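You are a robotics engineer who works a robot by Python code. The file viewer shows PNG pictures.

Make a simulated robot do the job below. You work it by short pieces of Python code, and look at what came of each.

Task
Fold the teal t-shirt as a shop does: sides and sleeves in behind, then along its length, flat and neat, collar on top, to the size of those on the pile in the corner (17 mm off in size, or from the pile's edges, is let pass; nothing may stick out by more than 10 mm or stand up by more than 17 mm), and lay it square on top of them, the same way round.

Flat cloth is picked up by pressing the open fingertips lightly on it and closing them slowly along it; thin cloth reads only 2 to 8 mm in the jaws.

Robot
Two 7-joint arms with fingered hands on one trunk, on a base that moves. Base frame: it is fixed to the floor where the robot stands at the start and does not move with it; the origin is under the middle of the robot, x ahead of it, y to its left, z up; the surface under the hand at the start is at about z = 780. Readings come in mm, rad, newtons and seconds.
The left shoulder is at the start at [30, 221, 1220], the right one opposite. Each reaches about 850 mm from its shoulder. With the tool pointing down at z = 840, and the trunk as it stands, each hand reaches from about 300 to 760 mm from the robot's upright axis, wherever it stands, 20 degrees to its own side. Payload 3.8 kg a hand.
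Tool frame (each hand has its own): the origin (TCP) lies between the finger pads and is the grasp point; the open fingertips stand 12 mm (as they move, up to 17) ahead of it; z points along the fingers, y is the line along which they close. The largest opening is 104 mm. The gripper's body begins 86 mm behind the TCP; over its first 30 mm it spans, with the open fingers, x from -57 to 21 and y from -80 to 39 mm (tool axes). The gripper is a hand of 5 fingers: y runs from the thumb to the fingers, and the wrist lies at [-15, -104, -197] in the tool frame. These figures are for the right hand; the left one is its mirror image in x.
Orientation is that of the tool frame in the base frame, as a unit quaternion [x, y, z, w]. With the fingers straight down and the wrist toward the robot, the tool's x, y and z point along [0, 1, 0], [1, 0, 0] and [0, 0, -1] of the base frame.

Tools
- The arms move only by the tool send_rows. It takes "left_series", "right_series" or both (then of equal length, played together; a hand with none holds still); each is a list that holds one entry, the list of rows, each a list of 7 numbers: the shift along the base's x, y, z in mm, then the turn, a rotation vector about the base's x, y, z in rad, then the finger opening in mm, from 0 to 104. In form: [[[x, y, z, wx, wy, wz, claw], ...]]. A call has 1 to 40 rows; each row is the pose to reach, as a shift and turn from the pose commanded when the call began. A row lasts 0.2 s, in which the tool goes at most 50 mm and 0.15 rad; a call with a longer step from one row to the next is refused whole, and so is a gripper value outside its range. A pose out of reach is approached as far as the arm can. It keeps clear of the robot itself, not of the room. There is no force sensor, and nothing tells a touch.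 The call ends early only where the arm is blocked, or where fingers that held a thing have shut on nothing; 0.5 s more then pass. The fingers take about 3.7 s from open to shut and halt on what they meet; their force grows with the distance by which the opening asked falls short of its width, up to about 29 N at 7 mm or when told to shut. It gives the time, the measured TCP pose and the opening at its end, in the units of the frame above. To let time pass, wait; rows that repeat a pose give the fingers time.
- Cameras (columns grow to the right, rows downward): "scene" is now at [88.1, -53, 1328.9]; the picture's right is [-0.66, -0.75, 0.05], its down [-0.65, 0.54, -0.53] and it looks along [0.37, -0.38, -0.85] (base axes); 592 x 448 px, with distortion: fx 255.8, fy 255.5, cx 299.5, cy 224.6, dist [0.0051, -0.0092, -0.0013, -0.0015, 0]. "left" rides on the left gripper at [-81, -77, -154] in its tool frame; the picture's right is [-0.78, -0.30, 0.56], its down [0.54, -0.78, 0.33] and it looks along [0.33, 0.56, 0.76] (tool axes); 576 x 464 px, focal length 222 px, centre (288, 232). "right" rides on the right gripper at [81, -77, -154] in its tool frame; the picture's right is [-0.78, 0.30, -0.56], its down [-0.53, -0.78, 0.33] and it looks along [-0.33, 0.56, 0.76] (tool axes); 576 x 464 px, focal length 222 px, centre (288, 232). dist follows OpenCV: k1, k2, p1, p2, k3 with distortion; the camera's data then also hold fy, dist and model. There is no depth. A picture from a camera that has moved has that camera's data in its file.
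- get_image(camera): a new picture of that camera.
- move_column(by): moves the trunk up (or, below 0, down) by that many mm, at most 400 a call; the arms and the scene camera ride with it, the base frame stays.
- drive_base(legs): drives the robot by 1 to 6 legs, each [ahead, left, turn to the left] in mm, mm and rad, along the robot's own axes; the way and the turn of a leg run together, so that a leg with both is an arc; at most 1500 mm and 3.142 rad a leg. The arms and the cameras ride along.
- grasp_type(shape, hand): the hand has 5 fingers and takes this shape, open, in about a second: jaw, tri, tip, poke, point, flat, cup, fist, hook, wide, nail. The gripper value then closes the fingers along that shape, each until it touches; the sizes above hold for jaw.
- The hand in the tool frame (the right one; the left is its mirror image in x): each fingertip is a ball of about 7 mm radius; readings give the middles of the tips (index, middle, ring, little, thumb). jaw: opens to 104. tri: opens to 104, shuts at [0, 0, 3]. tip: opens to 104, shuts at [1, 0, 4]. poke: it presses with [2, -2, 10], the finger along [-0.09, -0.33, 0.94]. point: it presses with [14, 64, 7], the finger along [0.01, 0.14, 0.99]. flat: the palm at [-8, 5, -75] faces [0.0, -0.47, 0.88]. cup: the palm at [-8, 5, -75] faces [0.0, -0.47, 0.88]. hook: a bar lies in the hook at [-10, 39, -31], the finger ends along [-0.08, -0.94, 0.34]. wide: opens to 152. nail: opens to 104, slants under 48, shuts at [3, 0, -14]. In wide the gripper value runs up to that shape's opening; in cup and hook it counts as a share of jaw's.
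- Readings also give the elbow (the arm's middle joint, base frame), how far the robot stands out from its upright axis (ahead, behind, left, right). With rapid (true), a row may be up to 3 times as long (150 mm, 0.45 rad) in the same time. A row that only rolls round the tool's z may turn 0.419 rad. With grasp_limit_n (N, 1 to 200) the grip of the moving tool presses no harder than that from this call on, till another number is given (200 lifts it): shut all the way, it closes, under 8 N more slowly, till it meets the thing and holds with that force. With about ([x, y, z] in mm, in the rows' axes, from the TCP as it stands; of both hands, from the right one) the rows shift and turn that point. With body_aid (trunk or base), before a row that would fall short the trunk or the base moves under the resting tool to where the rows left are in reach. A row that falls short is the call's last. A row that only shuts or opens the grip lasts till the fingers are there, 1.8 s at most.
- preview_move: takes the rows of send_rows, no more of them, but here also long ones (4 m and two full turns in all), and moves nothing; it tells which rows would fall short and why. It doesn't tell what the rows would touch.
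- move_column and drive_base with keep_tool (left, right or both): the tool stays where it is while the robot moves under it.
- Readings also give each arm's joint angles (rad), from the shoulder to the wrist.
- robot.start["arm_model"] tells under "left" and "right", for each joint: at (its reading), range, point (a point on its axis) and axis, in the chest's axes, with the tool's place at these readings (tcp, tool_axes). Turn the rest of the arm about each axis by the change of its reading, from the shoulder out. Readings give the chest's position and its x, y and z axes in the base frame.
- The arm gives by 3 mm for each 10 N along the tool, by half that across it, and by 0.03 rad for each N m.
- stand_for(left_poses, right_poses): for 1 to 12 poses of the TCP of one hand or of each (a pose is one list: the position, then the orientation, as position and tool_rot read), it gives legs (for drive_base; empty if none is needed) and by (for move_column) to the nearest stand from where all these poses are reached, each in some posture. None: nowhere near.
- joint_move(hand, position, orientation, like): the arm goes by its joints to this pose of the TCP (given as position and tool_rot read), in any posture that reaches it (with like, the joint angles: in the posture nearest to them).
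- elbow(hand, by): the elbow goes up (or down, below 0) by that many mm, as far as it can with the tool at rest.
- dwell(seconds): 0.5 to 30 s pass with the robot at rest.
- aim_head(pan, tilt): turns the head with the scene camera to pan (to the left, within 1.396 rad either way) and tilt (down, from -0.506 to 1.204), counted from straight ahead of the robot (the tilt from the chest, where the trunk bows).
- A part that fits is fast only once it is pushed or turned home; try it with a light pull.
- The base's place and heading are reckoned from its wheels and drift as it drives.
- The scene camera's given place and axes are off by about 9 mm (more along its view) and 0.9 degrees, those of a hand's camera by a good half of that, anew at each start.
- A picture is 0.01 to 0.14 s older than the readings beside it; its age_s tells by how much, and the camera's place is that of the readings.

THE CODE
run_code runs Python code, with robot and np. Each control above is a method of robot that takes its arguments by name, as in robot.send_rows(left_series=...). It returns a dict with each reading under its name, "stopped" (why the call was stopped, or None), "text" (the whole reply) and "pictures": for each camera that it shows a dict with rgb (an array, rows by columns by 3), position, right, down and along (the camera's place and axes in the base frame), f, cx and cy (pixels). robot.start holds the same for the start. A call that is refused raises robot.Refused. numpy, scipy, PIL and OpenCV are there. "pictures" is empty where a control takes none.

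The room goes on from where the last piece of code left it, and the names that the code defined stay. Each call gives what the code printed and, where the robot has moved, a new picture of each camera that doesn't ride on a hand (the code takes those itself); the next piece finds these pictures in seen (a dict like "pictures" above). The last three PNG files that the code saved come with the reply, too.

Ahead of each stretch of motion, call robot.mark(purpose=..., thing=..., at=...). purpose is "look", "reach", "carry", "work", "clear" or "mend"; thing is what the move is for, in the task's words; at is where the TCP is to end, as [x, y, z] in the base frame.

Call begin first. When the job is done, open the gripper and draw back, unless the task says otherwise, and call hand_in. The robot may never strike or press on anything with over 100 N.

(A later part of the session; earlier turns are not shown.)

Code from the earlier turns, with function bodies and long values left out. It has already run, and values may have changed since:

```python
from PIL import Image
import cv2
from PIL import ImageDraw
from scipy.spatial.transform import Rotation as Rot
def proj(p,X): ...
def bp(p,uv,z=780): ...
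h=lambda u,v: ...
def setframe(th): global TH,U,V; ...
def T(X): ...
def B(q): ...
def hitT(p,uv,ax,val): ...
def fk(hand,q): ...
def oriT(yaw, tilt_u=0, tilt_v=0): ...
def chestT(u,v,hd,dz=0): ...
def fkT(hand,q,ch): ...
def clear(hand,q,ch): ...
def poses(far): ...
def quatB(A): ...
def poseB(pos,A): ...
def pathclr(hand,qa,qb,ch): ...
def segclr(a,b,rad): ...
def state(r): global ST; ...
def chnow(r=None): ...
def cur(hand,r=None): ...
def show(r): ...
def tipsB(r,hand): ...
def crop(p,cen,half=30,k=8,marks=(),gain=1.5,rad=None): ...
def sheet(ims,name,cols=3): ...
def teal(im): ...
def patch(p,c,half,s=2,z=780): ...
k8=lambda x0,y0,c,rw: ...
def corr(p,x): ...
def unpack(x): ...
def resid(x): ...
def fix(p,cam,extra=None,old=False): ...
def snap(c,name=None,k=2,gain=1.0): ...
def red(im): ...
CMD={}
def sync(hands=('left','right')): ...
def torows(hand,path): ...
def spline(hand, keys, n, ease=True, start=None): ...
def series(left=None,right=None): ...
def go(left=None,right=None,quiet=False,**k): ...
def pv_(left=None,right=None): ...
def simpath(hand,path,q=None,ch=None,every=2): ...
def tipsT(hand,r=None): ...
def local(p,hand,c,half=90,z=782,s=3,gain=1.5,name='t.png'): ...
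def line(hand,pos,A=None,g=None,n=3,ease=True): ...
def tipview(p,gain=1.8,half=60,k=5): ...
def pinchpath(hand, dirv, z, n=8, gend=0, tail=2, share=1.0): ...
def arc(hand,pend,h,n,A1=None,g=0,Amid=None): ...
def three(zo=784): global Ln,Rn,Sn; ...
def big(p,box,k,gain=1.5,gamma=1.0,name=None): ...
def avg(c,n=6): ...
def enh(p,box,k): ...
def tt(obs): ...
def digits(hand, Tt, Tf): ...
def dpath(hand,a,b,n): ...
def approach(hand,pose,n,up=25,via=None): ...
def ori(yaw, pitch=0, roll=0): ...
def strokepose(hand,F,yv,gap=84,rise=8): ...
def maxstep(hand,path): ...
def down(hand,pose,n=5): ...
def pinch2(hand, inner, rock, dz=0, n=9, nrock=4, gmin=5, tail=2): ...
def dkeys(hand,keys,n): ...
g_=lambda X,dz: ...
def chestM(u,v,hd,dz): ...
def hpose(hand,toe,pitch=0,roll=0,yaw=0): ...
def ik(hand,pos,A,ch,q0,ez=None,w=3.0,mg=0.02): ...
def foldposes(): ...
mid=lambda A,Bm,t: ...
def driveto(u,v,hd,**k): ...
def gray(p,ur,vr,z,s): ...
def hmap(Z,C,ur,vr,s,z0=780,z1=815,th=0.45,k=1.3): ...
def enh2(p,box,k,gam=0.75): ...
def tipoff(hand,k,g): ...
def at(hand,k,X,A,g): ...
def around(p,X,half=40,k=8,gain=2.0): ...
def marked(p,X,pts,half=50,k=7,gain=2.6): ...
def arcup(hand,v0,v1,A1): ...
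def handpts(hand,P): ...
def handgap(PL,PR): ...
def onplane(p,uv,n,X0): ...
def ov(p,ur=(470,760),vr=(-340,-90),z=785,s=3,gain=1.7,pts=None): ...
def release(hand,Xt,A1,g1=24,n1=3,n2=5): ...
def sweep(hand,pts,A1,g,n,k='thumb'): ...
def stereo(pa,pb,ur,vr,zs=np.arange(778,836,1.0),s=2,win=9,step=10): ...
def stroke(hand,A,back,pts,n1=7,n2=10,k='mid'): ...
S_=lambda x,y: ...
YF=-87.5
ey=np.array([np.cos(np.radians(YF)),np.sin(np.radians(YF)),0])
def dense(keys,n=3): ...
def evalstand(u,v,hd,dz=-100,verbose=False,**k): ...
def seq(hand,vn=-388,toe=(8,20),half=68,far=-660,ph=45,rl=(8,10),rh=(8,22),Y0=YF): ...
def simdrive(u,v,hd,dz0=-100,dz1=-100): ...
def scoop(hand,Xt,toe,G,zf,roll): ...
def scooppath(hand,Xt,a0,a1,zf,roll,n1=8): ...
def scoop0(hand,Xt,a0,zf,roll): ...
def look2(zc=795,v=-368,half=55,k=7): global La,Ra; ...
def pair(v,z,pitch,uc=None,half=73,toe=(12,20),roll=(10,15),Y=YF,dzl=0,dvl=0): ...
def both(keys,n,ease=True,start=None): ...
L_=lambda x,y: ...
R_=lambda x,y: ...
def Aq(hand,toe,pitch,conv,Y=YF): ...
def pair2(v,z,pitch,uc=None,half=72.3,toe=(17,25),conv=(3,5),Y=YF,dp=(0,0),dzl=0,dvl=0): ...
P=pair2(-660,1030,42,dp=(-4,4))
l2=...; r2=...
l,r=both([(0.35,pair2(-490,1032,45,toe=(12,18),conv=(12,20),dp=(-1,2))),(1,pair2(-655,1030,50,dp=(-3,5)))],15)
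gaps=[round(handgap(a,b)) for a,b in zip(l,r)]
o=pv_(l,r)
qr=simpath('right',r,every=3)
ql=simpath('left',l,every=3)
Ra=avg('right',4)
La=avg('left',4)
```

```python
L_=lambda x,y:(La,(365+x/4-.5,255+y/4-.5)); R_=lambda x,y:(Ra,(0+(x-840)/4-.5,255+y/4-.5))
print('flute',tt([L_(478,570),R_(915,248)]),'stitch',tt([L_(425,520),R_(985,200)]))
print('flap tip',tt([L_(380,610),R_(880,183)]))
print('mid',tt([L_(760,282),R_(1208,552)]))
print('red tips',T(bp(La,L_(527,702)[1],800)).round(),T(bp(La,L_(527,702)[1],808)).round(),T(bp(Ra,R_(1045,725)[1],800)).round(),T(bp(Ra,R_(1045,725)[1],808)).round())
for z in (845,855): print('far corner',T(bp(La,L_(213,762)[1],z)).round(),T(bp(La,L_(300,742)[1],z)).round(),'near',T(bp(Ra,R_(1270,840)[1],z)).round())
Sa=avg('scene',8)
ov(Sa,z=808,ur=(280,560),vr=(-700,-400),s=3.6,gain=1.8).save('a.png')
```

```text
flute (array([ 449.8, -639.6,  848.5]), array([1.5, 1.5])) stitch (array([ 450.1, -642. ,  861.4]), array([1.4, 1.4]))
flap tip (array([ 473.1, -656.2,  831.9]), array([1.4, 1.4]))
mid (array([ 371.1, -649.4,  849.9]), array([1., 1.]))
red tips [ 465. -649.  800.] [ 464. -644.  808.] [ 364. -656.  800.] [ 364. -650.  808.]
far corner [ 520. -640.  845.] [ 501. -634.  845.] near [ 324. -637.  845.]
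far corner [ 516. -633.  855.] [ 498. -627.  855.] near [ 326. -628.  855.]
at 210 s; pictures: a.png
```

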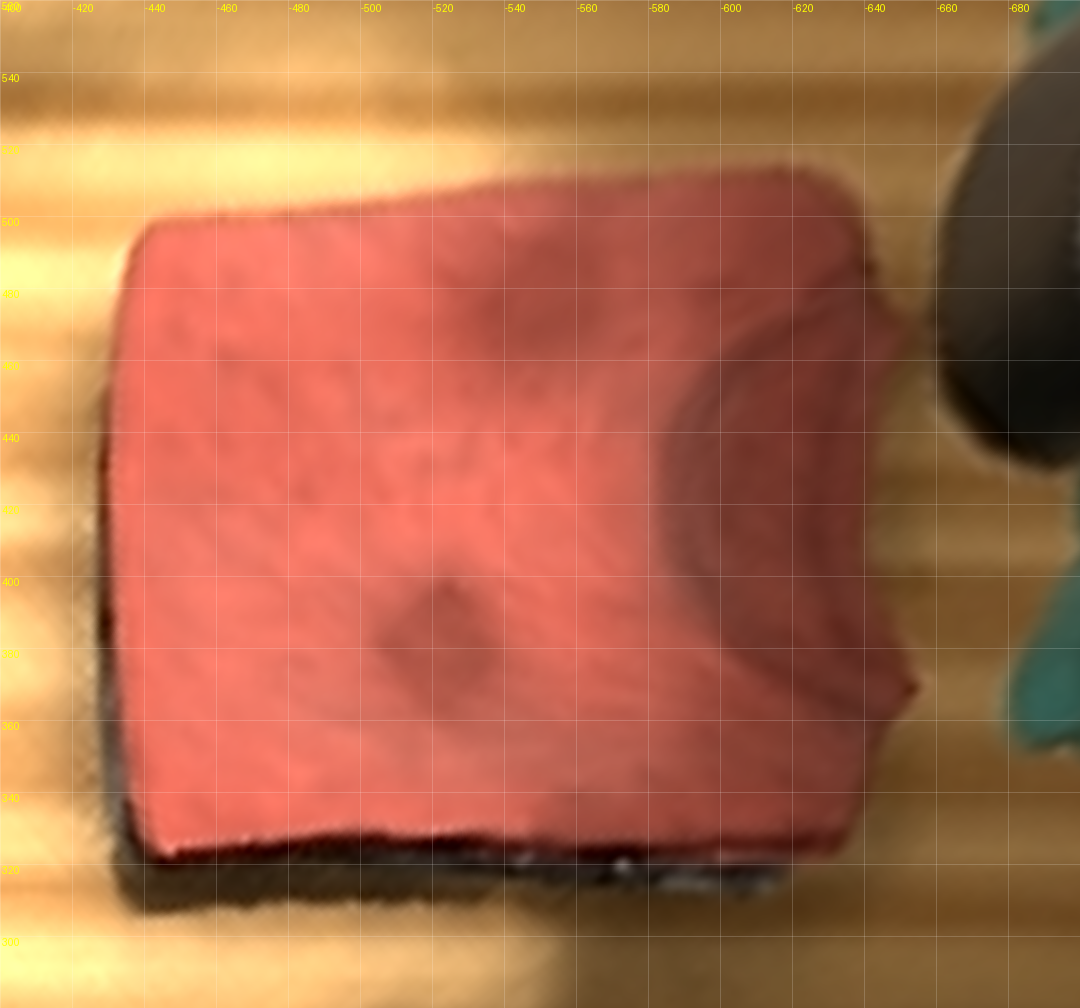

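```python
K=lambda v,z,p=50,cv=(3,5),to=(17,25):pair2(v,z,p,dp=(-3,5),conv=cv,toe=to)
keys=[(0.13,K(-666,1003)),(0.22,K(-654,985)),(0.34,K(-621,963)),(0.5,K(-578,935)),(0.65,K(-543,905)),(0.85,K(-501,865,50,(4,7),(15,23))),(1,K(-474,840,50,(5,9),(14,22)))]
l,r=both(keys,22,ease=False)
gaps=[round(handgap(a,b)) for a,b in zip(l,r)]; print(gaps,maxstep('left',l),maxstep('right',r))
o=pv_(l,r); qr=simpath('right',r,every=3); ql=simpath('left',l,every=3)
if min(gaps)>15 and 'every row is in reach' in o['text']:
    res=go(l,r,grasp_limit_n=15)
    Ra=avg('right',5);La=avg('left',5);Sa=avg('scene',5)
    sheet([Image.fromarray(np.clip(p['rgb']*1.6,0,255).astype(np.uint8)).resize((864,696),Image.BICUBIC) for p in (La,Ra)],'a.png',2)
    crop(Sa,(275,230),75,6,gain=1.7).save('b.png')
```

```text
[22, 22, 22, 22, 22, 22, 22, 22, 22, 22, 22, 22, 22, 22, 23, 23, 23, 23, 23, 25, 26, 27] (np.float64(16.1), 0.009) (np.float64(16.1), 0.012)
every row is in reach
left fingertips at the last pose, as now bent (base frame): [[279.0, -613.0, 846.0], [295.0, -622.0, 847.0], [313.0, -625.0, 849.0], [328.0, -626.0, 860.0], [292.0, -604.0, 836.0]]
right fingertips at the last pose, as now bent (base frame): [[164.0, -576.0, 845.0], [145.0, -575.0, 849.0], [128.0, -569.0, 850.0], [116.0, -561.0, 862.0], [156.0, -562.0, 835.0]]
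2 [ 1.15  0.41 -1.09  1.79 -0.47 -1.55  0.98] 0.0 elbow [ -46. -545.  967.] wrist [ 264. -466. 1047.] clr 114
5 [ 1.1   0.39 -1.14  1.81 -0.53 -1.59  1.02] 0.0 elbow [ -45. -536.  953.] wrist [ 263. -441. 1021.] clr 141
8 [ 1.06  0.34 -1.21  1.83 -0.6  -1.67  1.05] 0.0 elbow [ -40. -523.  939.] wrist [ 261. -402.  997.] clr 165
11 [ 1.01  0.3  -1.27  1.84 -0.67 -1.73  1.08] 0.0 elbow [ -34. -509.  926.] wrist [ 260. -367.  972.] clr 190
14 [ 0.97  0.25 -1.34  1.81 -0.74 -1.77  1.13] 0.0 elbow [ -30. -494.  913.] wrist [ 258. -336.  944.] clr 217
17 [ 0.91  0.21 -1.39  1.78 -0.8  -1.8   1.2 ] 0.0 elbow [ -28. -478.  900.] wrist [ 254. -308.  916.] clr 244
20 [ 0.87  0.18 -1.44  1.74 -0.85 -1.82  1.27] 0.0 elbow [ -28. -463.  889.] wrist [ 249. -285.  892.] clr 268
2 [ 1.37  0.42 -1.    1.08  1.99 -0.5  -1.09] 0.0 elbow [ 440. -142. 1025.] wrist [ 536. -454. 1068.] clr 100
5 [ 1.28  0.51 -0.98  1.2   1.99 -0.47 -1.11] 0.0 elbow [ 446. -114. 1007.] wrist [ 535. -429. 1041.] clr 127
8 [ 1.18  0.63 -0.96  1.37  2.01 -0.43 -1.12] 0.0 elbow [453. -72. 991.] wrist [ 533. -390. 1017.] clr 155
11 [ 1.06  0.72 -0.91  1.48  2.05 -0.41 -1.18] 0.0 elbow [451. -36. 976.] wrist [ 532. -355.  992.] clr 181
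14 [ 0.92  0.78 -0.84  1.56  2.11 -0.41 -1.28] 0.0 elbow [444.  -6. 962.] wrist [ 530. -324.  965.] clr 209
17 [ 0.77  0.82 -0.75  1.6   2.18 -0.42 -1.38] 0.0 elbow [433.  20. 948.] wrist [ 529. -295.  936.] clr 237
20 [ 0.65  0.84 -0.66  1.63  2.24 -0.45 -1.47] 0.0 elbow [421.  40. 937.] wrist [ 529. -270.  912.] clr 261
t 215.2 stopped None base [-51.3, -100.3, -1.189] chest [-42.9, -122.9, 1120.6]
  left [ 482.3 -471.1  840.9] y [-0.21 -0.67  0.71] z [-0.05 -0.72 -0.69] open 8.4 elbow [417.  47. 935.] q [ 0.61  0.84 -0.64  1.63  2.27 -0.45 -1.51]
  right [ 338.  -477.3  840. ] y [ 0.4  -0.51  0.76] z [ 0.18 -0.77 -0.61] open 7.0 elbow [ -26. -460.  889.] q [ 0.86  0.17 -1.47  1.73 -0.85 -1.83  1.3 ]
    left err [ 0.2 -0.2  0.9] [-0.1 -0.   0.1] tips [-7.0, 12.8, 3.7] [10.9, 11.6, 3.5] [-1.9, -5.2, 1.2] open 8.4
    right err [ 0.4 -0.1  0. ] [-0.1  0.  -0.1] tips [7.6, 13.2, 6.1] [-10.6, 11.7, 3.9] [2.8, -5.0, 0.8] open 7.0
at 215 s; pictures: scene, a.png, b.png
```

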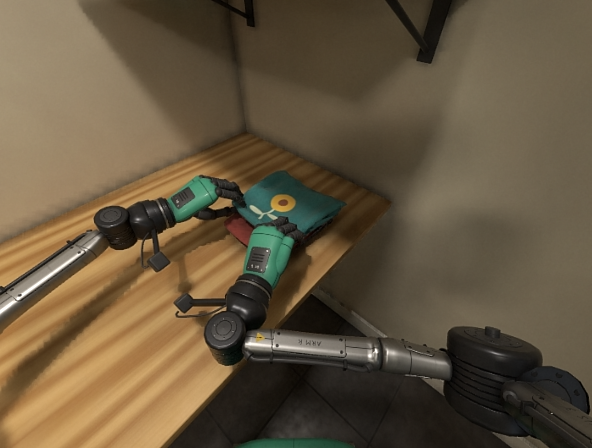

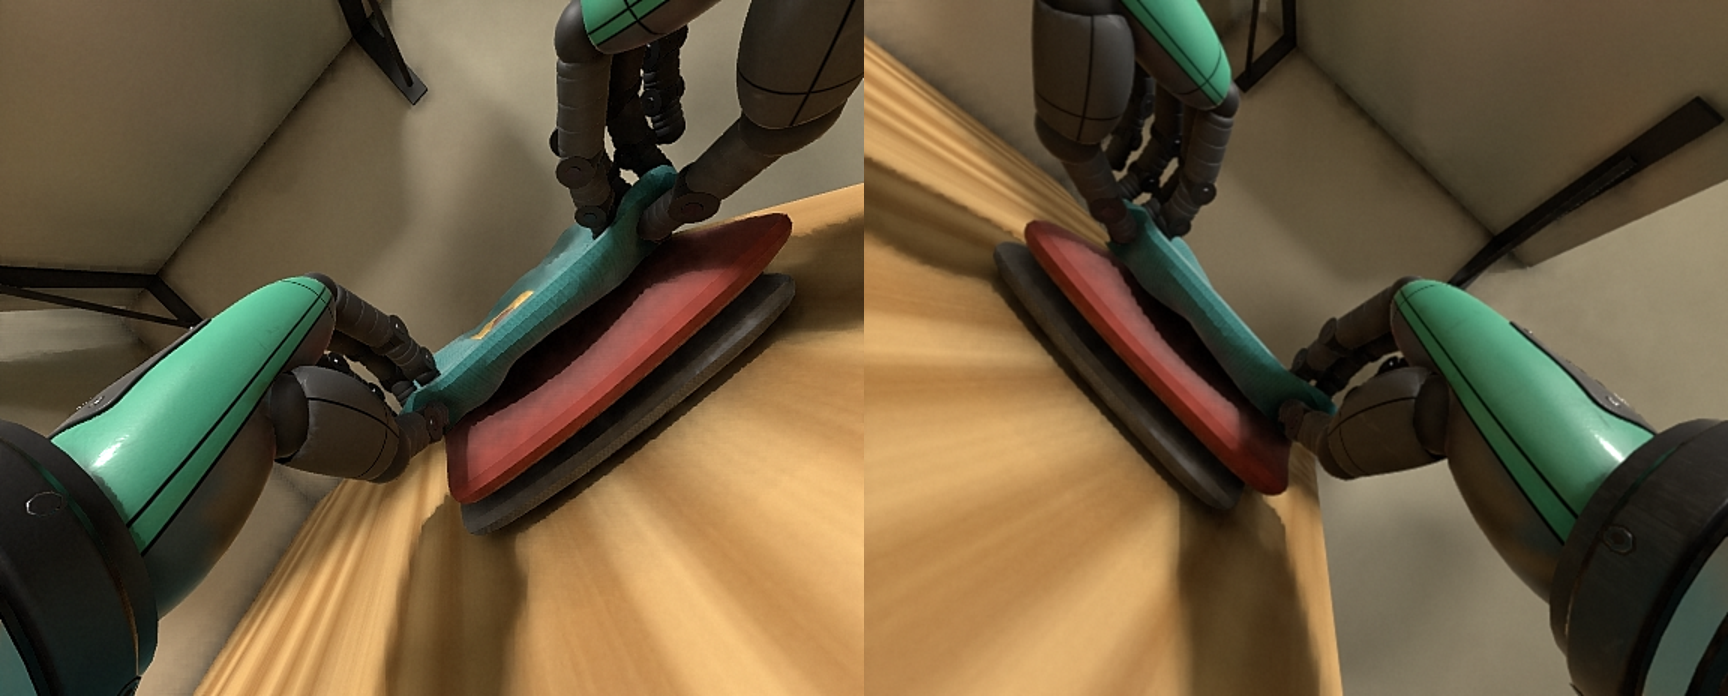

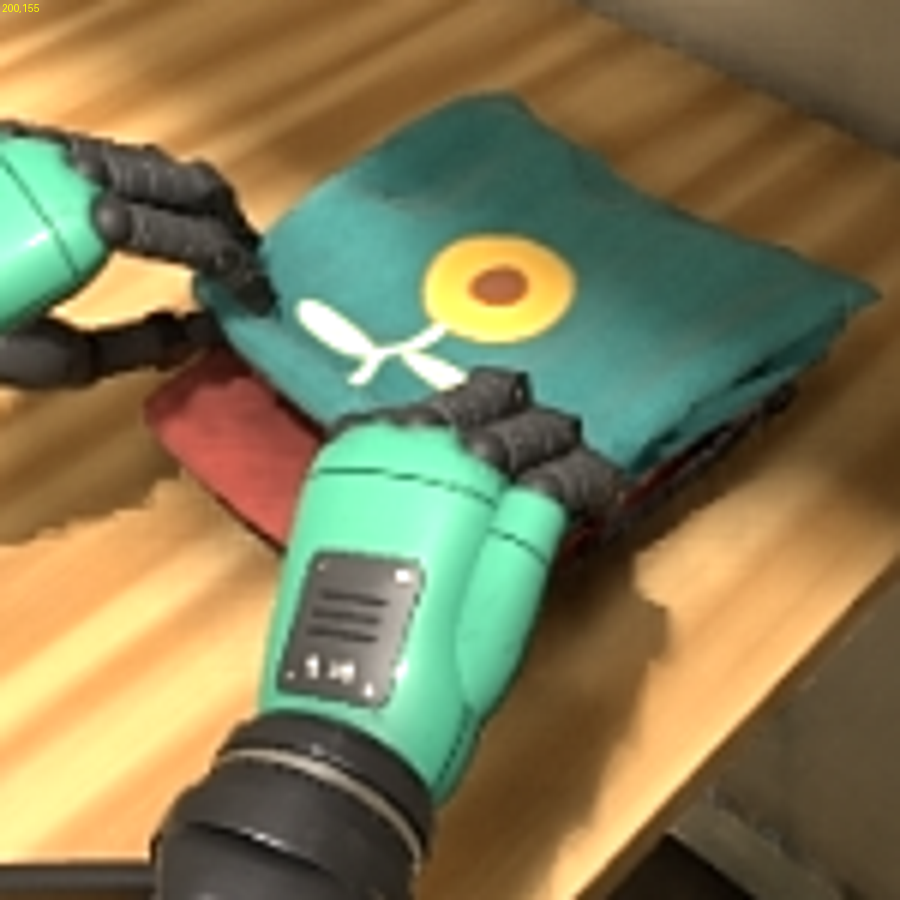

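```python
Ra=avg('right',8);La=avg('left',8);Sa=avg('scene',10)
sheet([crop(La,(400,240),140,3,gain=2.0),crop(Ra,(195,245),140,3,gain=2.0)],'a.png',2)
sheet([ov(Sa,z=z,ur=(280,560),vr=(-700,-400),s=2.6,gain=1.9) for z in (810,828)],'b.png',2)
for p in (La,Ra): print(T(np.array(p['position'])).round())
```

```text
[ 428. -298.  881.]
[ 353. -288.  856.]
at 215 s; pictures: a.png, b.png
```

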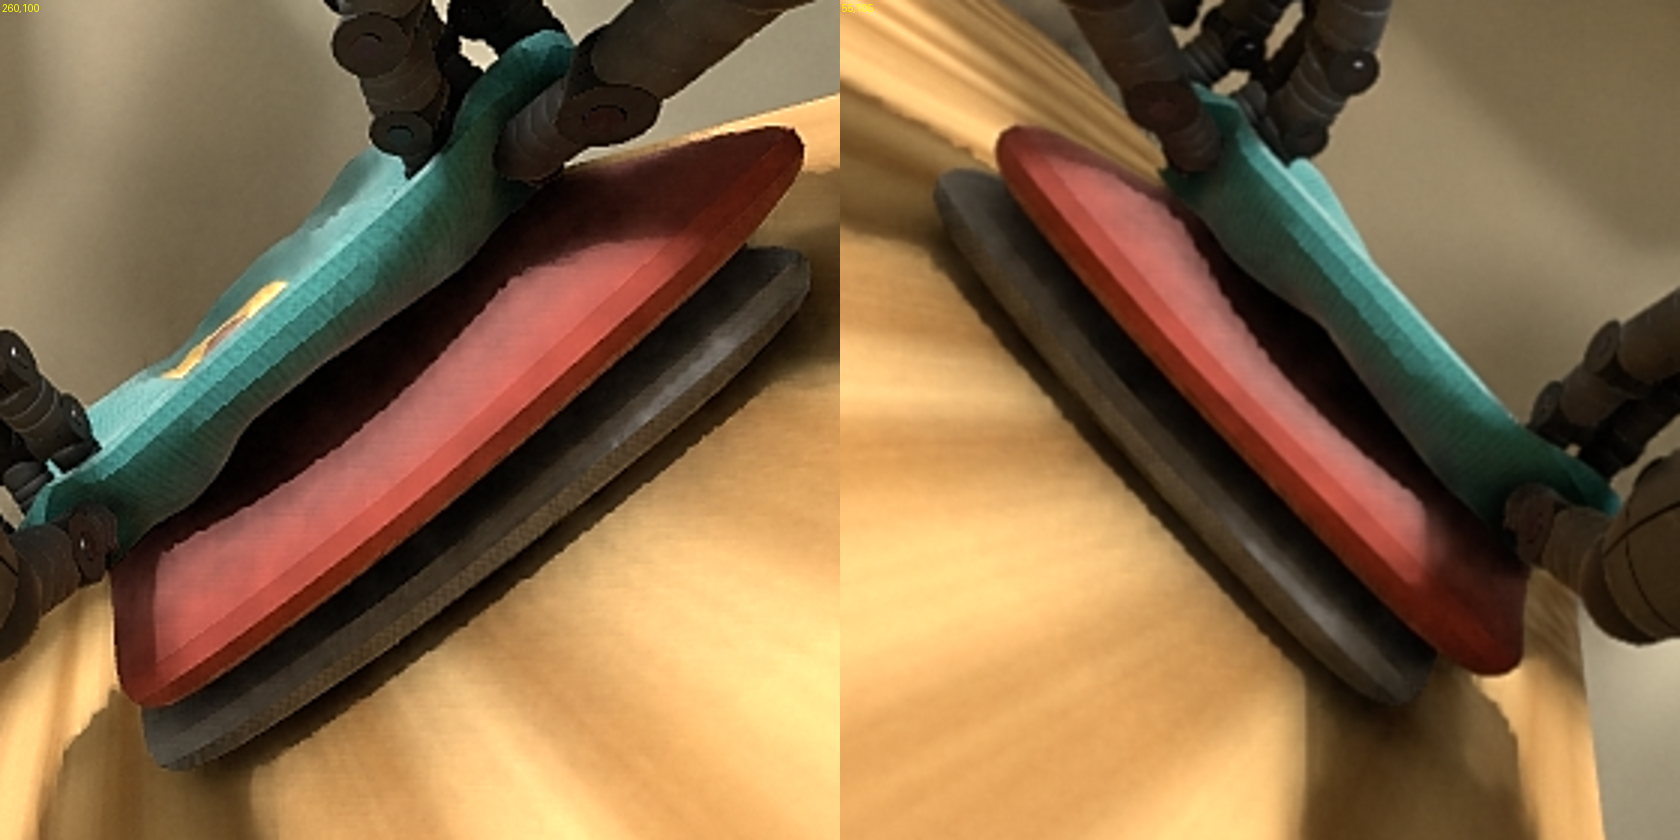

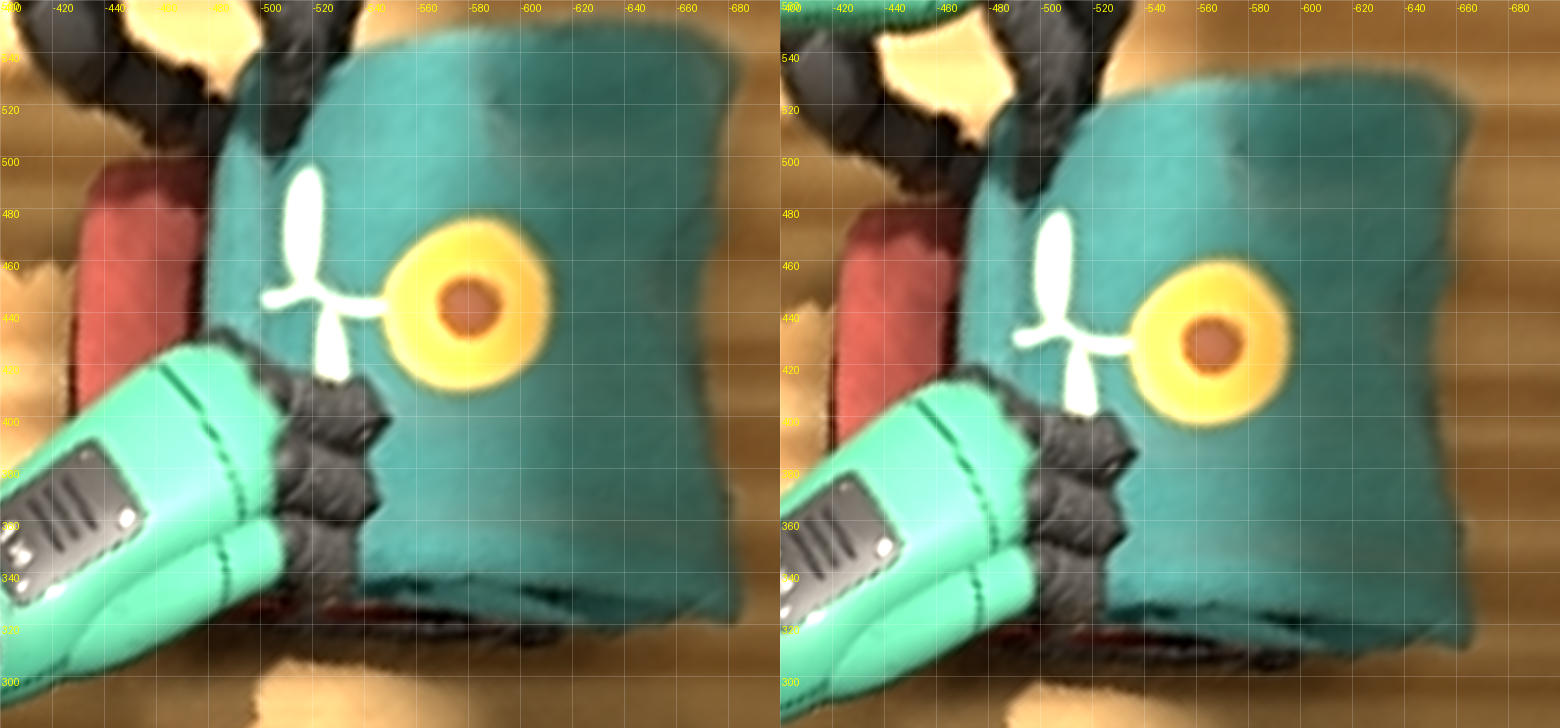

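```python
L_=lambda x,y:(La,(260+x/3-.5,100+y/3-.5)); R_=lambda x,y:(Ra,(55+(x-840)/3-.5,105+y/3-.5)); S_=lambda x,y:(Sa,(200+x/6-.5,155+y/6-.5))
print('flower',tt([L_(228,335),S_(497,287)]))
print('red far corner',tt([L_(135,690),R_(1005,140),S_(148,408)]),tt([L_(135,690),R_(1005,140)]))
print('red near corner',tt([L_(795,140),R_(1505,665)]))
print('grey far',tt([L_(165,755),R_(945,185)]),'grey near',tt([L_(803,265),R_(1405,695)]))
for nm,pts in (('red nose',((200,655),(330,560),(480,440),(620,330),(740,215))),):
    for x,y in pts: print(nm,onplane(La,L_(x,y)[1],(0,1,0),(0,-430,0)).round())
for x,y in ((60,490),(150,425),(270,325),(400,205),(480,100),(550,40)): print('teal',[onplane(La,L_(x,y)[1],(0,1,0),(0,v,0)).round().tolist() for v in (-455,-460)])
for x,y in ((195,312),(230,350),(280,398),(320,428)): print('teal nose scene',[T(bp(Sa,S_(x,y)[1],z)).round().tolist() for z in (838,845)])
for x,y in ((150,420),(200,480),(260,535)): print('red nose scene',[T(bp(Sa,S_(x,y)[1],z)).round().tolist() for z in (808,815)])
print(tipsT('left').round(),tipsT('right').round())
```

```text
flower (array([ 416.5, -555.2,  838.7]), array([2.1, 2.1]))
red far corner (array([ 493.3, -440.9,  807. ]), array([1.3, 1.7, 1.7])) (array([ 493.7, -442.9,  805.8]), array([1.2, 1.2]))
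red near corner (array([ 322.4, -434.1,  813.4]), array([0.9, 0.9]))
grey far (array([ 504.2, -451.9,  783.1]), array([0.5, 0.5])) grey near (array([ 332. , -436.6,  791.9]), array([0.6, 0.6]))
red nose [ 471. -430.  811.]
red nose [ 437. -430.  809.]
red nose [ 399. -430.  809.]
red nose [ 367. -430.  809.]
red nose [ 339. -430.  812.]
teal [[475.0, -455.0, 853.0], [477.0, -460.0, 853.0]]
teal [[448.0, -455.0, 851.0], [449.0, -460.0, 850.0]]
teal [[411.0, -455.0, 849.0], [411.0, -460.0, 848.0]]
teal [[373.0, -455.0, 850.0], [372.0, -460.0, 849.0]]
teal [[348.0, -455.0, 856.0], [345.0, -460.0, 855.0]]
teal [[330.0, -455.0, 855.0], [327.0, -460.0, 854.0]]
teal nose scene [[495.0, -470.0, 838.0], [488.0, -466.0, 845.0]]
teal nose scene [[468.0, -465.0, 838.0], [462.0, -461.0, 845.0]]
teal nose scene [[436.0, -461.0, 838.0], [430.0, -458.0, 845.0]]
teal nose scene [[414.0, -461.0, 838.0], [408.0, -457.0, 845.0]]
red nose scene [[489.0, -437.0, 808.0], [482.0, -434.0, 815.0]]
red nose scene [[450.0, -430.0, 808.0], [445.0, -427.0, 815.0]]
red nose scene [[414.0, -428.0, 808.0], [408.0, -425.0, 815.0]]
[[ 473. -481.  847.]
 [ 490. -483.  848.]
 [ 508. -481.  849.]
 [ 524. -477.  861.]
 [ 481. -468.  836.]] [[ 351. -486.  845.]
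 [ 334. -490.  849.]
 [ 314. -490.  850.]
 [ 301. -488.  862.]
 [ 339. -474.  835.]]
at 215 s; pictures: none, as the robot has not moved
```

```python
P=pair2(-450,833,54,uc=407,dp=(-3,4),conv=(5,9),toe=(14,22))
l,r=both([(1,P)],6)
gaps=[round(handgap(a,b)) for a,b in zip(l,r)]; print(gaps,maxstep('left',l),maxstep('right',r))
o=pv_(l,r); qr=simpath('right',r,every=3); ql=simpath('left',l,every=3)
if min(gaps)>15 and 'every row is in reach' in o['text']:
    res=go(l,r,grasp_limit_n=15)
    Ra=avg('right',8);La=avg('left',8);Sa=avg('scene',10)
    sheet([crop(La,(400,240),140,3,gain=2.0),crop(Ra,(195,245),140,3,gain=2.0)],'a.png',2)
    sheet([ov(Sa,z=z,ur=(280,560),vr=(-700,-400),s=2.6,gain=1.9) for z in (812,832)],'b.png',2)
    crop(Sa,(275,230),75,6,gain=1.7).save('c.png')
```

```text
[27, 27, 27, 26, 26, 26] (np.float64(5.1), 0.014) (np.float64(5.1), 0.011)
every row is in reach
left fingertips at the last pose, as now bent (base frame): [[285.0, -590.0, 840.0], [300.0, -598.0, 841.0], [318.0, -601.0, 842.0], [334.0, -601.0, 854.0], [297.0, -581.0, 829.0]]
right fingertips at the last pose, as now bent (base frame): [[170.0, -552.0, 839.0], [151.0, -551.0, 843.0], [133.0, -545.0, 843.0], [121.0, -537.0, 855.0], [161.0, -538.0, 828.0]]
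2 [ 0.85  0.15 -1.5   1.71 -0.89 -1.85  1.31] 0.0 elbow [ -23. -454.  886.] wrist [ 246. -264.  876.] clr 282
5 [ 0.85  0.12 -1.53  1.69 -0.92 -1.87  1.31] 0.0 elbow [ -20. -447.  884.] wrist [ 244. -251.  867.] clr 289
2 [ 0.52  0.83 -0.56  1.65  2.32 -0.48 -1.6 ] 0.0 elbow [407.  57. 926.] wrist [ 528. -248.  894.] clr 276
5 [ 0.43  0.82 -0.48  1.66  2.36 -0.51 -1.68] 0.0 elbow [396.  66. 917.] wrist [ 526. -234.  883.] clr 283
t 216.9 stopped None base [-51.3, -100.3, -1.189] chest [-43.1, -122.8, 1120.2]
  left [ 478.7 -447.   833.3] y [-0.22 -0.63  0.75] z [-0.05 -0.76 -0.65] open 8.5 elbow [396.  66. 918.] q [ 0.44  0.82 -0.48  1.67  2.35 -0.51 -1.67]
  right [ 334.9 -453.3  833.3] y [ 0.39 -0.48  0.78] z [ 0.18 -0.8  -0.58] open 7.0 elbow [ -32. -429.  868.] q [ 0.74  0.11 -1.44  1.69 -1.02 -1.8   1.26]
    left err [-0.6 -0.2  0.3] [ 0.3 -0.2  0.2] tips [-7.0, 12.8, 3.7] [10.9, 11.6, 3.5] [-1.9, -5.2, 1.2] open 8.5
    right err [ 0.2 -0.1  0.3] [ 0.2  0.  -0.1] tips [7.6, 13.2, 6.1] [-10.6, 11.7, 3.9] [2.8, -5.0, 0.8] open 7.0
at 217 s; pictures: scene, a.png, b.png, c.png
```

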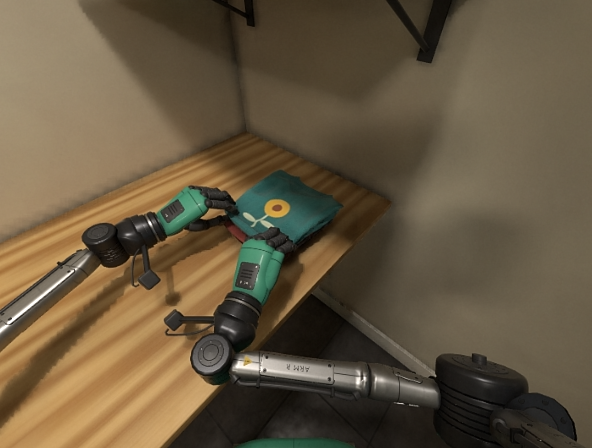

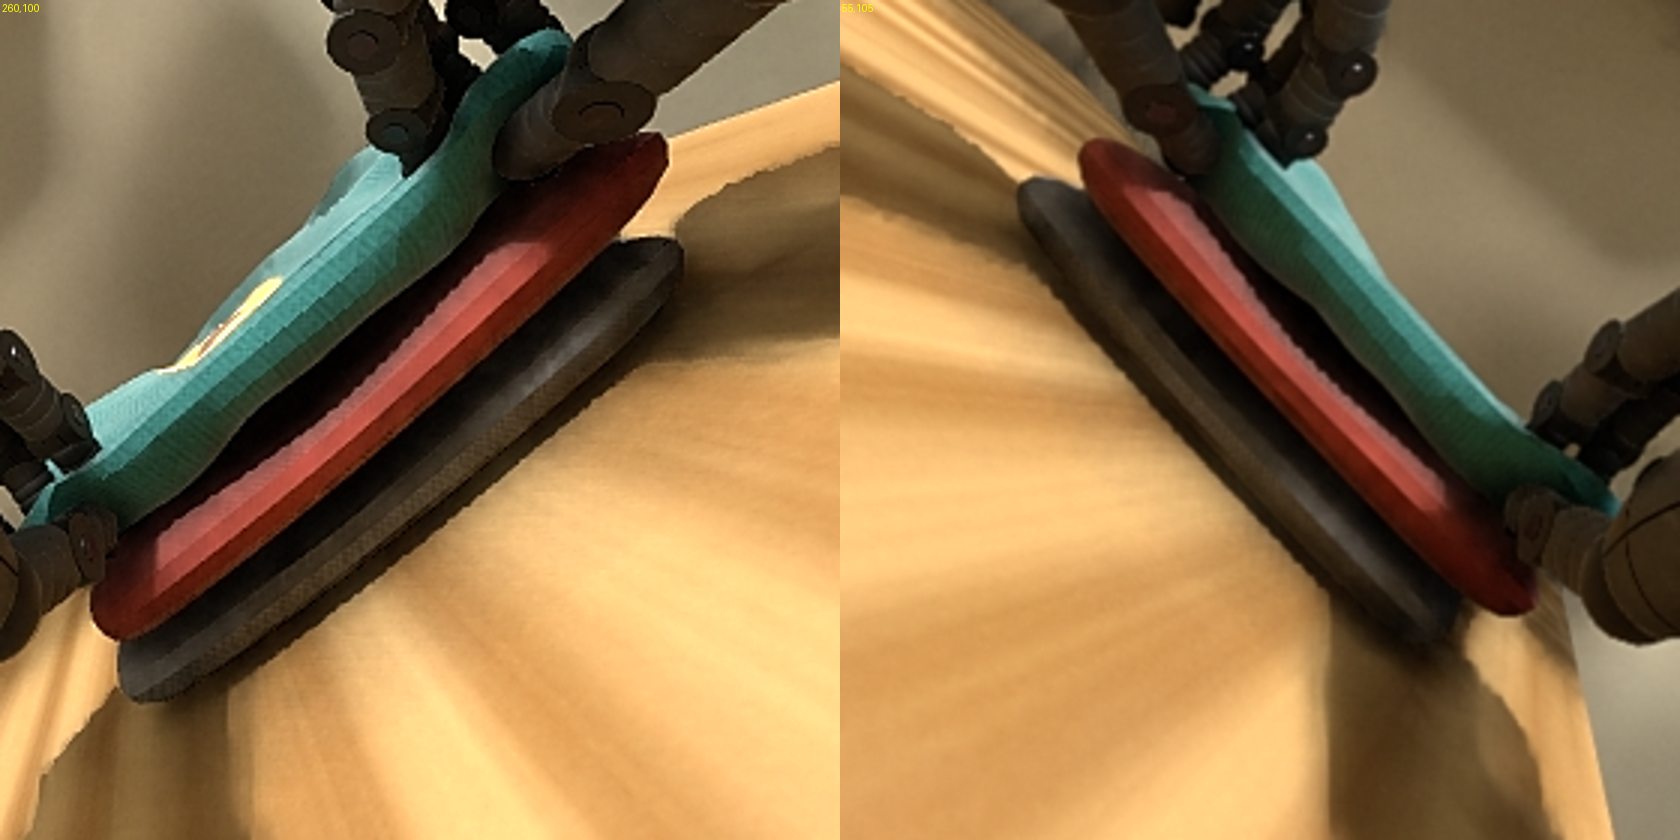

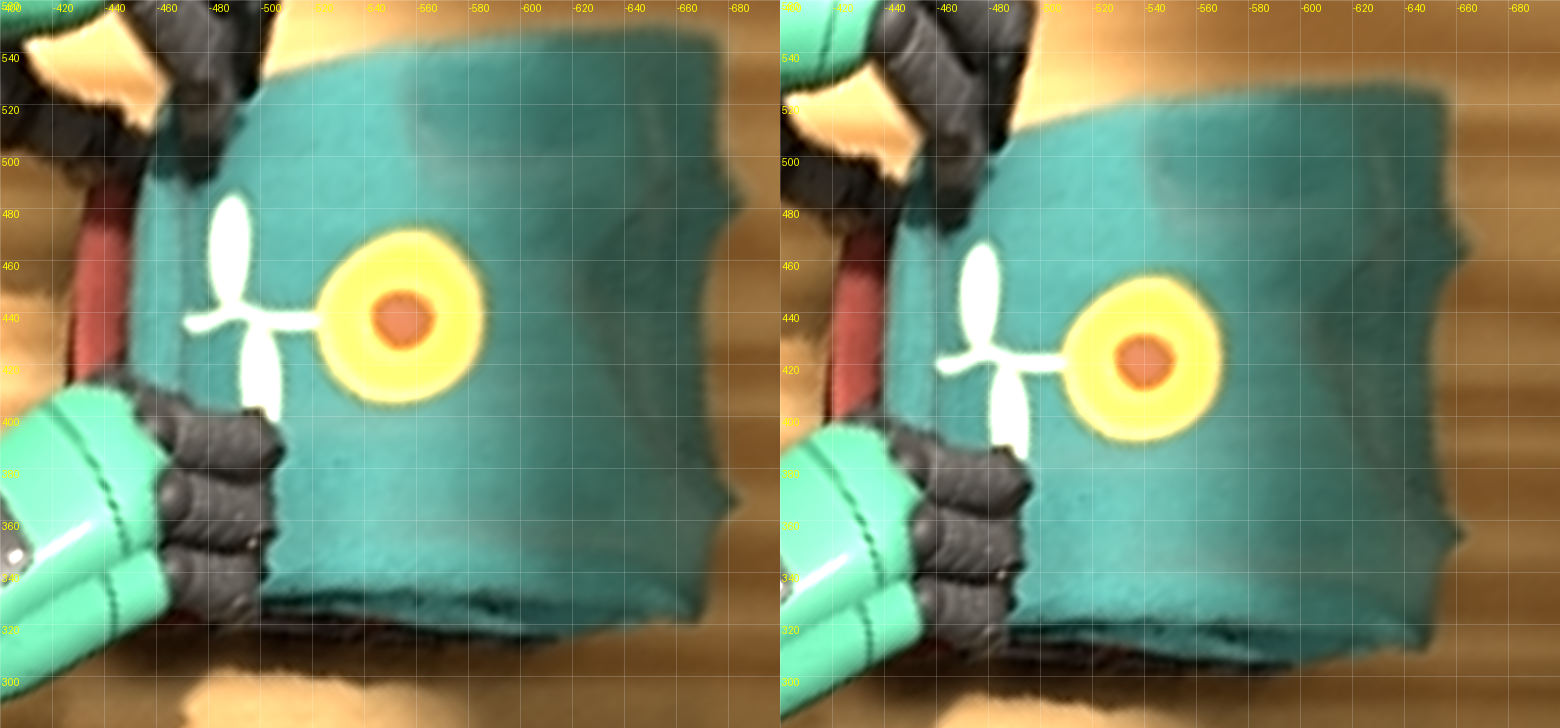

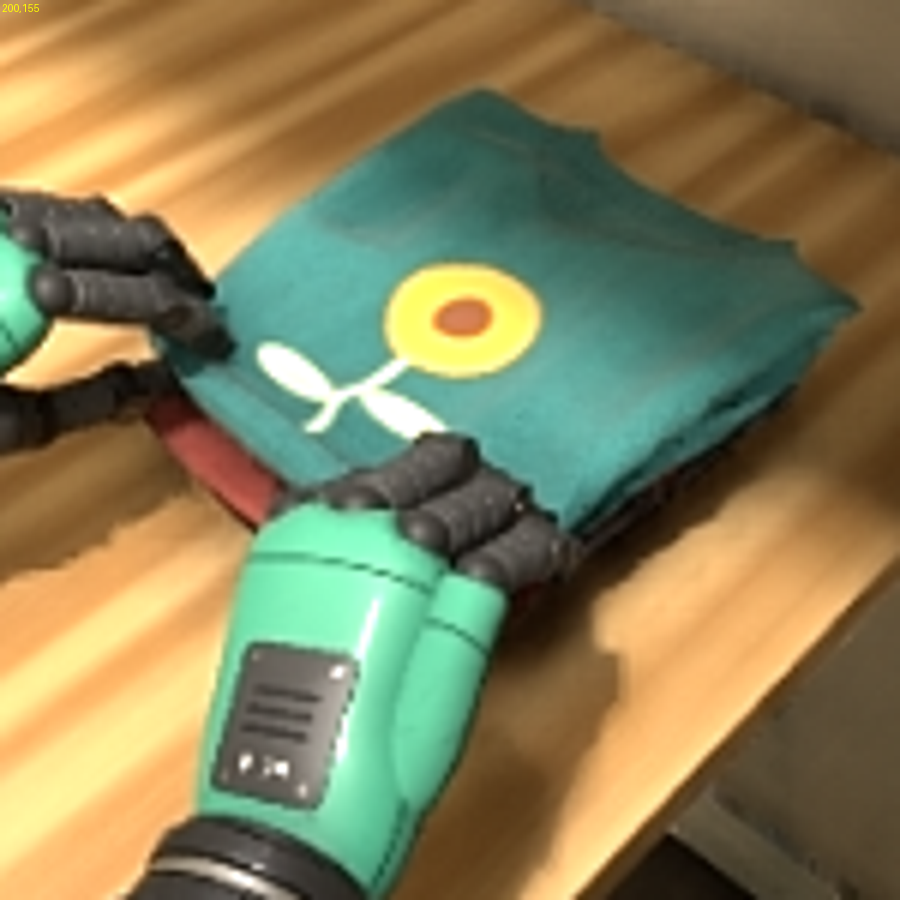

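```python
L_=lambda x,y:(La,(260+x/3-.5,100+y/3-.5)); R_=lambda x,y:(Ra,(55+(x-840)/3-.5,105+y/3-.5)); S_=lambda x,y:(Sa,(200+x/6-.5,155+y/6-.5))
print('flower',tt([L_(222,328),S_(459,317)]))
for nm,o in (('far sh',S_(485,90)),('far tip',S_(597,135)),('near tip',S_(795,243)),('near sh',S_(860,307)),('far mid',S_(330,175)),('near mid',S_(720,400))):
    print(nm,[T(bp(o[0],o[1],z)).round().tolist() for z in (815,830,845,860)])
for v in (-550,-600,-640):
    print(v,'R cam hump',onplane(Ra,R_(1305,160)[1],(0,1,0),(0,v,0)).round(),onplane(Ra,R_(1345,215)[1],(0,1,0),(0,v,0)).round(),onplane(Ra,R_(1380,275)[1],(0,1,0),(0,v,0)).round(),'L cam',[onplane(La,L_(*q)[1],(0,1,0),(0,v,0)).round().tolist() for q in ((375,145),(320,200),(280,260),(200,335),(140,378),(90,405))])
def rect(p,ur,zr,v,s=5,gain=2.0):
    H=int((zr[1]-zr[0])*s);W=int((ur[1]-ur[0])*s); us=ur[1]-np.arange(W)/s; zs=zr[1]-np.arange(H)/s
    X=B(np.stack([np.repeat(us[None],H,0),np.full((H,W),v),np.repeat(zs[:,None],W,1)],-1)); uv=proj(p,X).astype(np.float32)
    I=Image.fromarray(np.clip(cv2.remap(p['rgb'],uv[...,0],uv[...,1],cv2.INTER_CUBIC)*gain,0,255).astype(np.uint8)); d=ImageDraw.Draw(I,'RGBA')
    for u in range(int(ur[0]//20*20+20),int(ur[1]),20): d.line([((ur[1]-u)*s,0),((ur[1]-u)*s,H)],fill=(255,255,255,45)); d.text(((ur[1]-u)*s,2),str(u),fill='yellow')
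    for z in range(int(zr[0]//10*10+10),int(zr[1]),10): d.line([(0,(zr[1]-z)*s),(W,(zr[1]-z)*s)],fill=(255,255,255,45)); d.text((2,(zr[1]-z)*s),str(z),fill='yellow')
    return I
sheet([rect(La,(270,570),(770,890),-600,4),rect(Ra,(270,570),(770,890),-600,4),rect(La,(270,570),(770,890),-432,4)],'a.png',1)
```

```text
flower (array([ 413.1, -531.7,  840.3]), array([2.3, 2.3]))
far sh [[540.0, -672.0, 815.0], [524.0, -657.0, 830.0], [508.0, -641.0, 845.0], [492.0, -626.0, 860.0]]
far tip [[477.0, -681.0, 815.0], [463.0, -665.0, 830.0], [450.0, -650.0, 845.0], [436.0, -634.0, 860.0]]
near tip [[364.0, -680.0, 815.0], [354.0, -665.0, 830.0], [345.0, -649.0, 845.0], [335.0, -633.0, 860.0]]
near sh [[320.0, -665.0, 815.0], [312.0, -650.0, 830.0], [304.0, -635.0, 845.0], [296.0, -620.0, 860.0]]
far mid [[545.0, -579.0, 815.0], [529.0, -567.0, 830.0], [513.0, -555.0, 845.0], [496.0, -543.0, 860.0]]
near mid [[329.0, -585.0, 815.0], [321.0, -573.0, 830.0], [313.0, -561.0, 845.0], [304.0, -549.0, 860.0]]
-550 R cam hump [ 511. -550.  852.] [ 480. -550.  848.] [ 450. -550.  841.] L cam [[321.0, -550.0, 850.0], [349.0, -550.0, 848.0], [376.0, -550.0, 842.0], [419.0, -550.0, 841.0], [449.0, -550.0, 845.0], [472.0, -550.0, 851.0]]
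-600 R cam hump [ 539. -600.  854.] [ 503. -600.  850.] [ 467. -600.  842.] L cam [[303.0, -600.0, 847.0], [336.0, -600.0, 846.0], [367.0, -600.0, 838.0], [418.0, -600.0, 837.0], [454.0, -600.0, 841.0], [481.0, -600.0, 848.0]]
-640 R cam hump [ 562. -640.  855.] [ 521. -640.  851.] [ 481. -640.  842.] L cam [[288.0, -640.0, 845.0], [325.0, -640.0, 844.0], [360.0, -640.0, 835.0], [417.0, -640.0, 834.0], [457.0, -640.0, 839.0], [488.0, -640.0, 847.0]]
at 217 s; pictures: a.png
```

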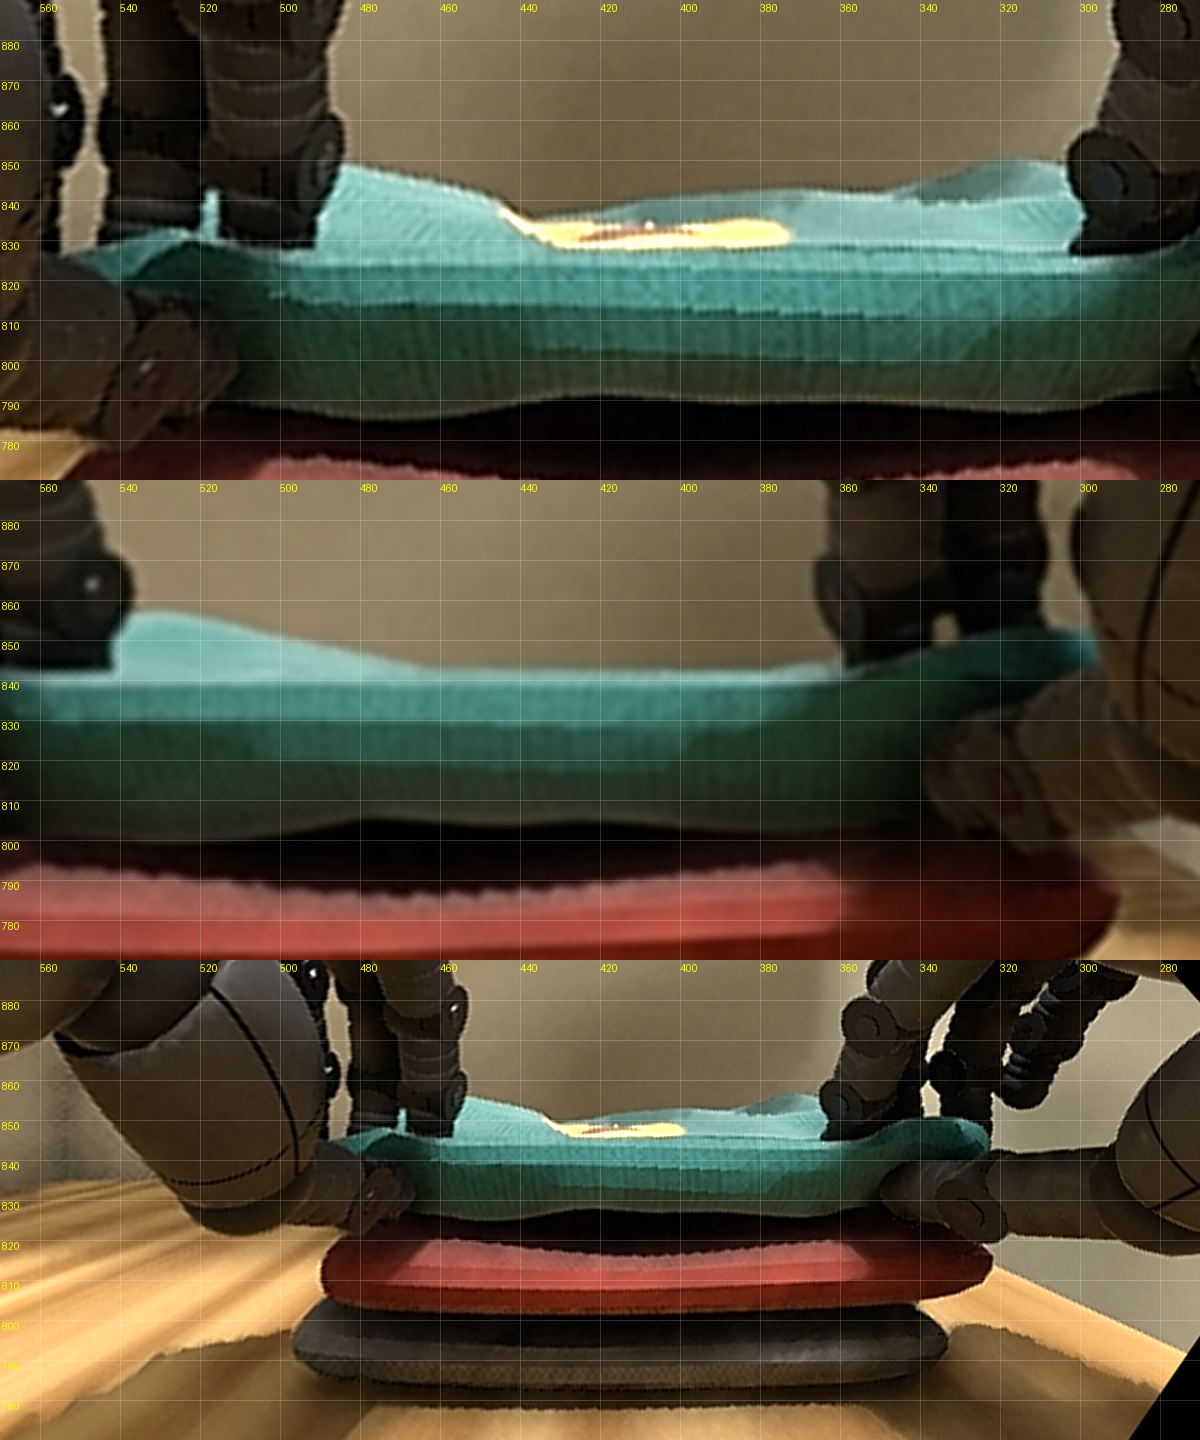

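```python
P=pair2(-444,834,54,uc=407,dp=(-3,4),conv=(5,9),toe=(14,22))
l,r=both([(1,P)],2)
res=go(l,r,quiet=True,grasp_limit_n=15)
out={}
for hd in ('left','right'):
    p,A,_=CMD[hd]; Xt=p+A@np.array([0,-6.5,2.0])
    a=[at(hd,'thumb',Xt,A,g) for g in (8,14,20,22)]
    a+=spline(hd,[(0.55,)+at(hd,'thumb',Xt+[-1.5,34,0],A,22),(1,)+at(hd,'thumb',Xt+[-2,62,12],A,22)],7,start=a[-1])
    out[hd]=a
l,r=out['left'],out['right']
gaps=[round(handgap(a,b)) for a,b in zip(l,r)]; print(gaps,maxstep('left',l),maxstep('right',r))
o=pv_(l,r); qr=simpath('right',r,every=3); ql=simpath('left',l,every=3)
if min(gaps)>15 and 'every row is in reach' in o['text']:
    robot.mark(purpose='clear',thing='folded teal t-shirt',at=[float(x) for x in B(r[-1][0])])
    res=go(l,r)
    Ra=avg('right',8);La=avg('left',8);Sa=avg('scene',10)
    sheet([rect(La,(290,530),(770,880),-430,5),rect(Ra,(290,530),(770,880),-430,5)],'a.png',1)
    sheet([ov(Sa,z=z,ur=(280,560),vr=(-700,-400),s=2.6,gain=1.9) for z in (815,838)],'b.png',2)
    crop(Sa,(275,230),75,6,gain=1.7).save('c.png')
```

```text
left err [ 0.1 -0.3  0.4] [ 0.3 -0.   0.2] tips [-7.0, 12.8, 3.7] [10.9, 11.6, 3.5] [-1.9, -5.2, 1.2] open 8.5
    right err [ 0.6 -0.4  0. ] [ 0.  -0.  -0.1] tips [7.6, 13.2, 6.1] [-10.6, 11.7, 3.9] [2.8, -5.0, 0.8] open 7.0
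[24, 22, 20, 20, 20, 20, 20, 20, 20, 20, 20] (np.float64(11.0), 0) (np.float64(11.0), 0.0)
every row is in reach
left fingertips at the last pose, as now bent (base frame): [[301.0, -530.0, 862.0], [317.0, -539.0, 864.0], [335.0, -542.0, 865.0], [351.0, -542.0, 876.0], [314.0, -522.0, 851.0]]
right fingertips at the last pose, as now bent (base frame): [[194.0, -494.0, 861.0], [175.0, -493.0, 865.0], [157.0, -486.0, 866.0], [145.0, -478.0, 878.0], [185.0, -480.0, 850.0]]
2 [ 0.76  0.1  -1.43  1.7  -1.02 -1.8   1.23] 0.0 elbow [ -28. -429.  870.] wrist [ 249. -250.  877.] clr 280
5 [ 0.75  0.07 -1.44  1.69 -1.04 -1.83  1.22] 0.0 elbow [ -23. -422.  868.] wrist [ 248. -235.  878.] clr 282
8 [ 0.73  0.01 -1.48  1.67 -1.08 -1.88  1.2 ] 0.0 elbow [ -13. -404.  866.] wrist [ 247. -203.  881.] clr 286
2 [ 0.44  0.84 -0.49  1.69  2.36 -0.49 -1.66] 0.0 elbow [400.  70. 922.] wrist [ 524. -234.  893.] clr 274
5 [ 0.39  0.87 -0.45  1.73  2.39 -0.5  -1.68] 0.0 elbow [397.  83. 925.] wrist [ 523. -220.  893.] clr 276
8 [ 0.25  0.93 -0.34  1.8   2.44 -0.52 -1.71] 0.0 elbow [389. 111. 934.] wrist [ 522. -188.  897.] clr 281
t 220.8 stopped None base [-51.3, -100.3, -1.189] chest [-43.1, -123.1, 1120.0]
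  left [ 475.  -385.7  855.4] y [-0.21 -0.63  0.75] z [-0.05 -0.76 -0.65] open 22.3 elbow [383. 125. 937.] q [ 0.17  0.95 -0.24  1.85  2.41 -0.53 -1.66]
  right [ 337.7 -390.4  855.3] y [ 0.4  -0.48  0.78] z [ 0.18 -0.8  -0.58] open 21.1 elbow [ -18. -380.  855.] q [ 0.64 -0.04 -1.43  1.68 -1.18 -1.84  1.14]
    left err [ 0.2 -0.2  0.1] [ 0.3 -0.1  0.1] tips [-6.4, 17.7, 4.5] [11.4, 17.4, 4.3] [-0.5, -18.9, 2.5] open 22.3
    right err [ 0.4 -0.3 -0.3] [0.2 0.3 0. ] tips [5.9, 18.3, 4.4] [-11.3, 17.5, 4.4] [0.0, -19.2, 3.5] open 21.1
at 221 s; pictures: scene, a.png, b.png, c.png
```

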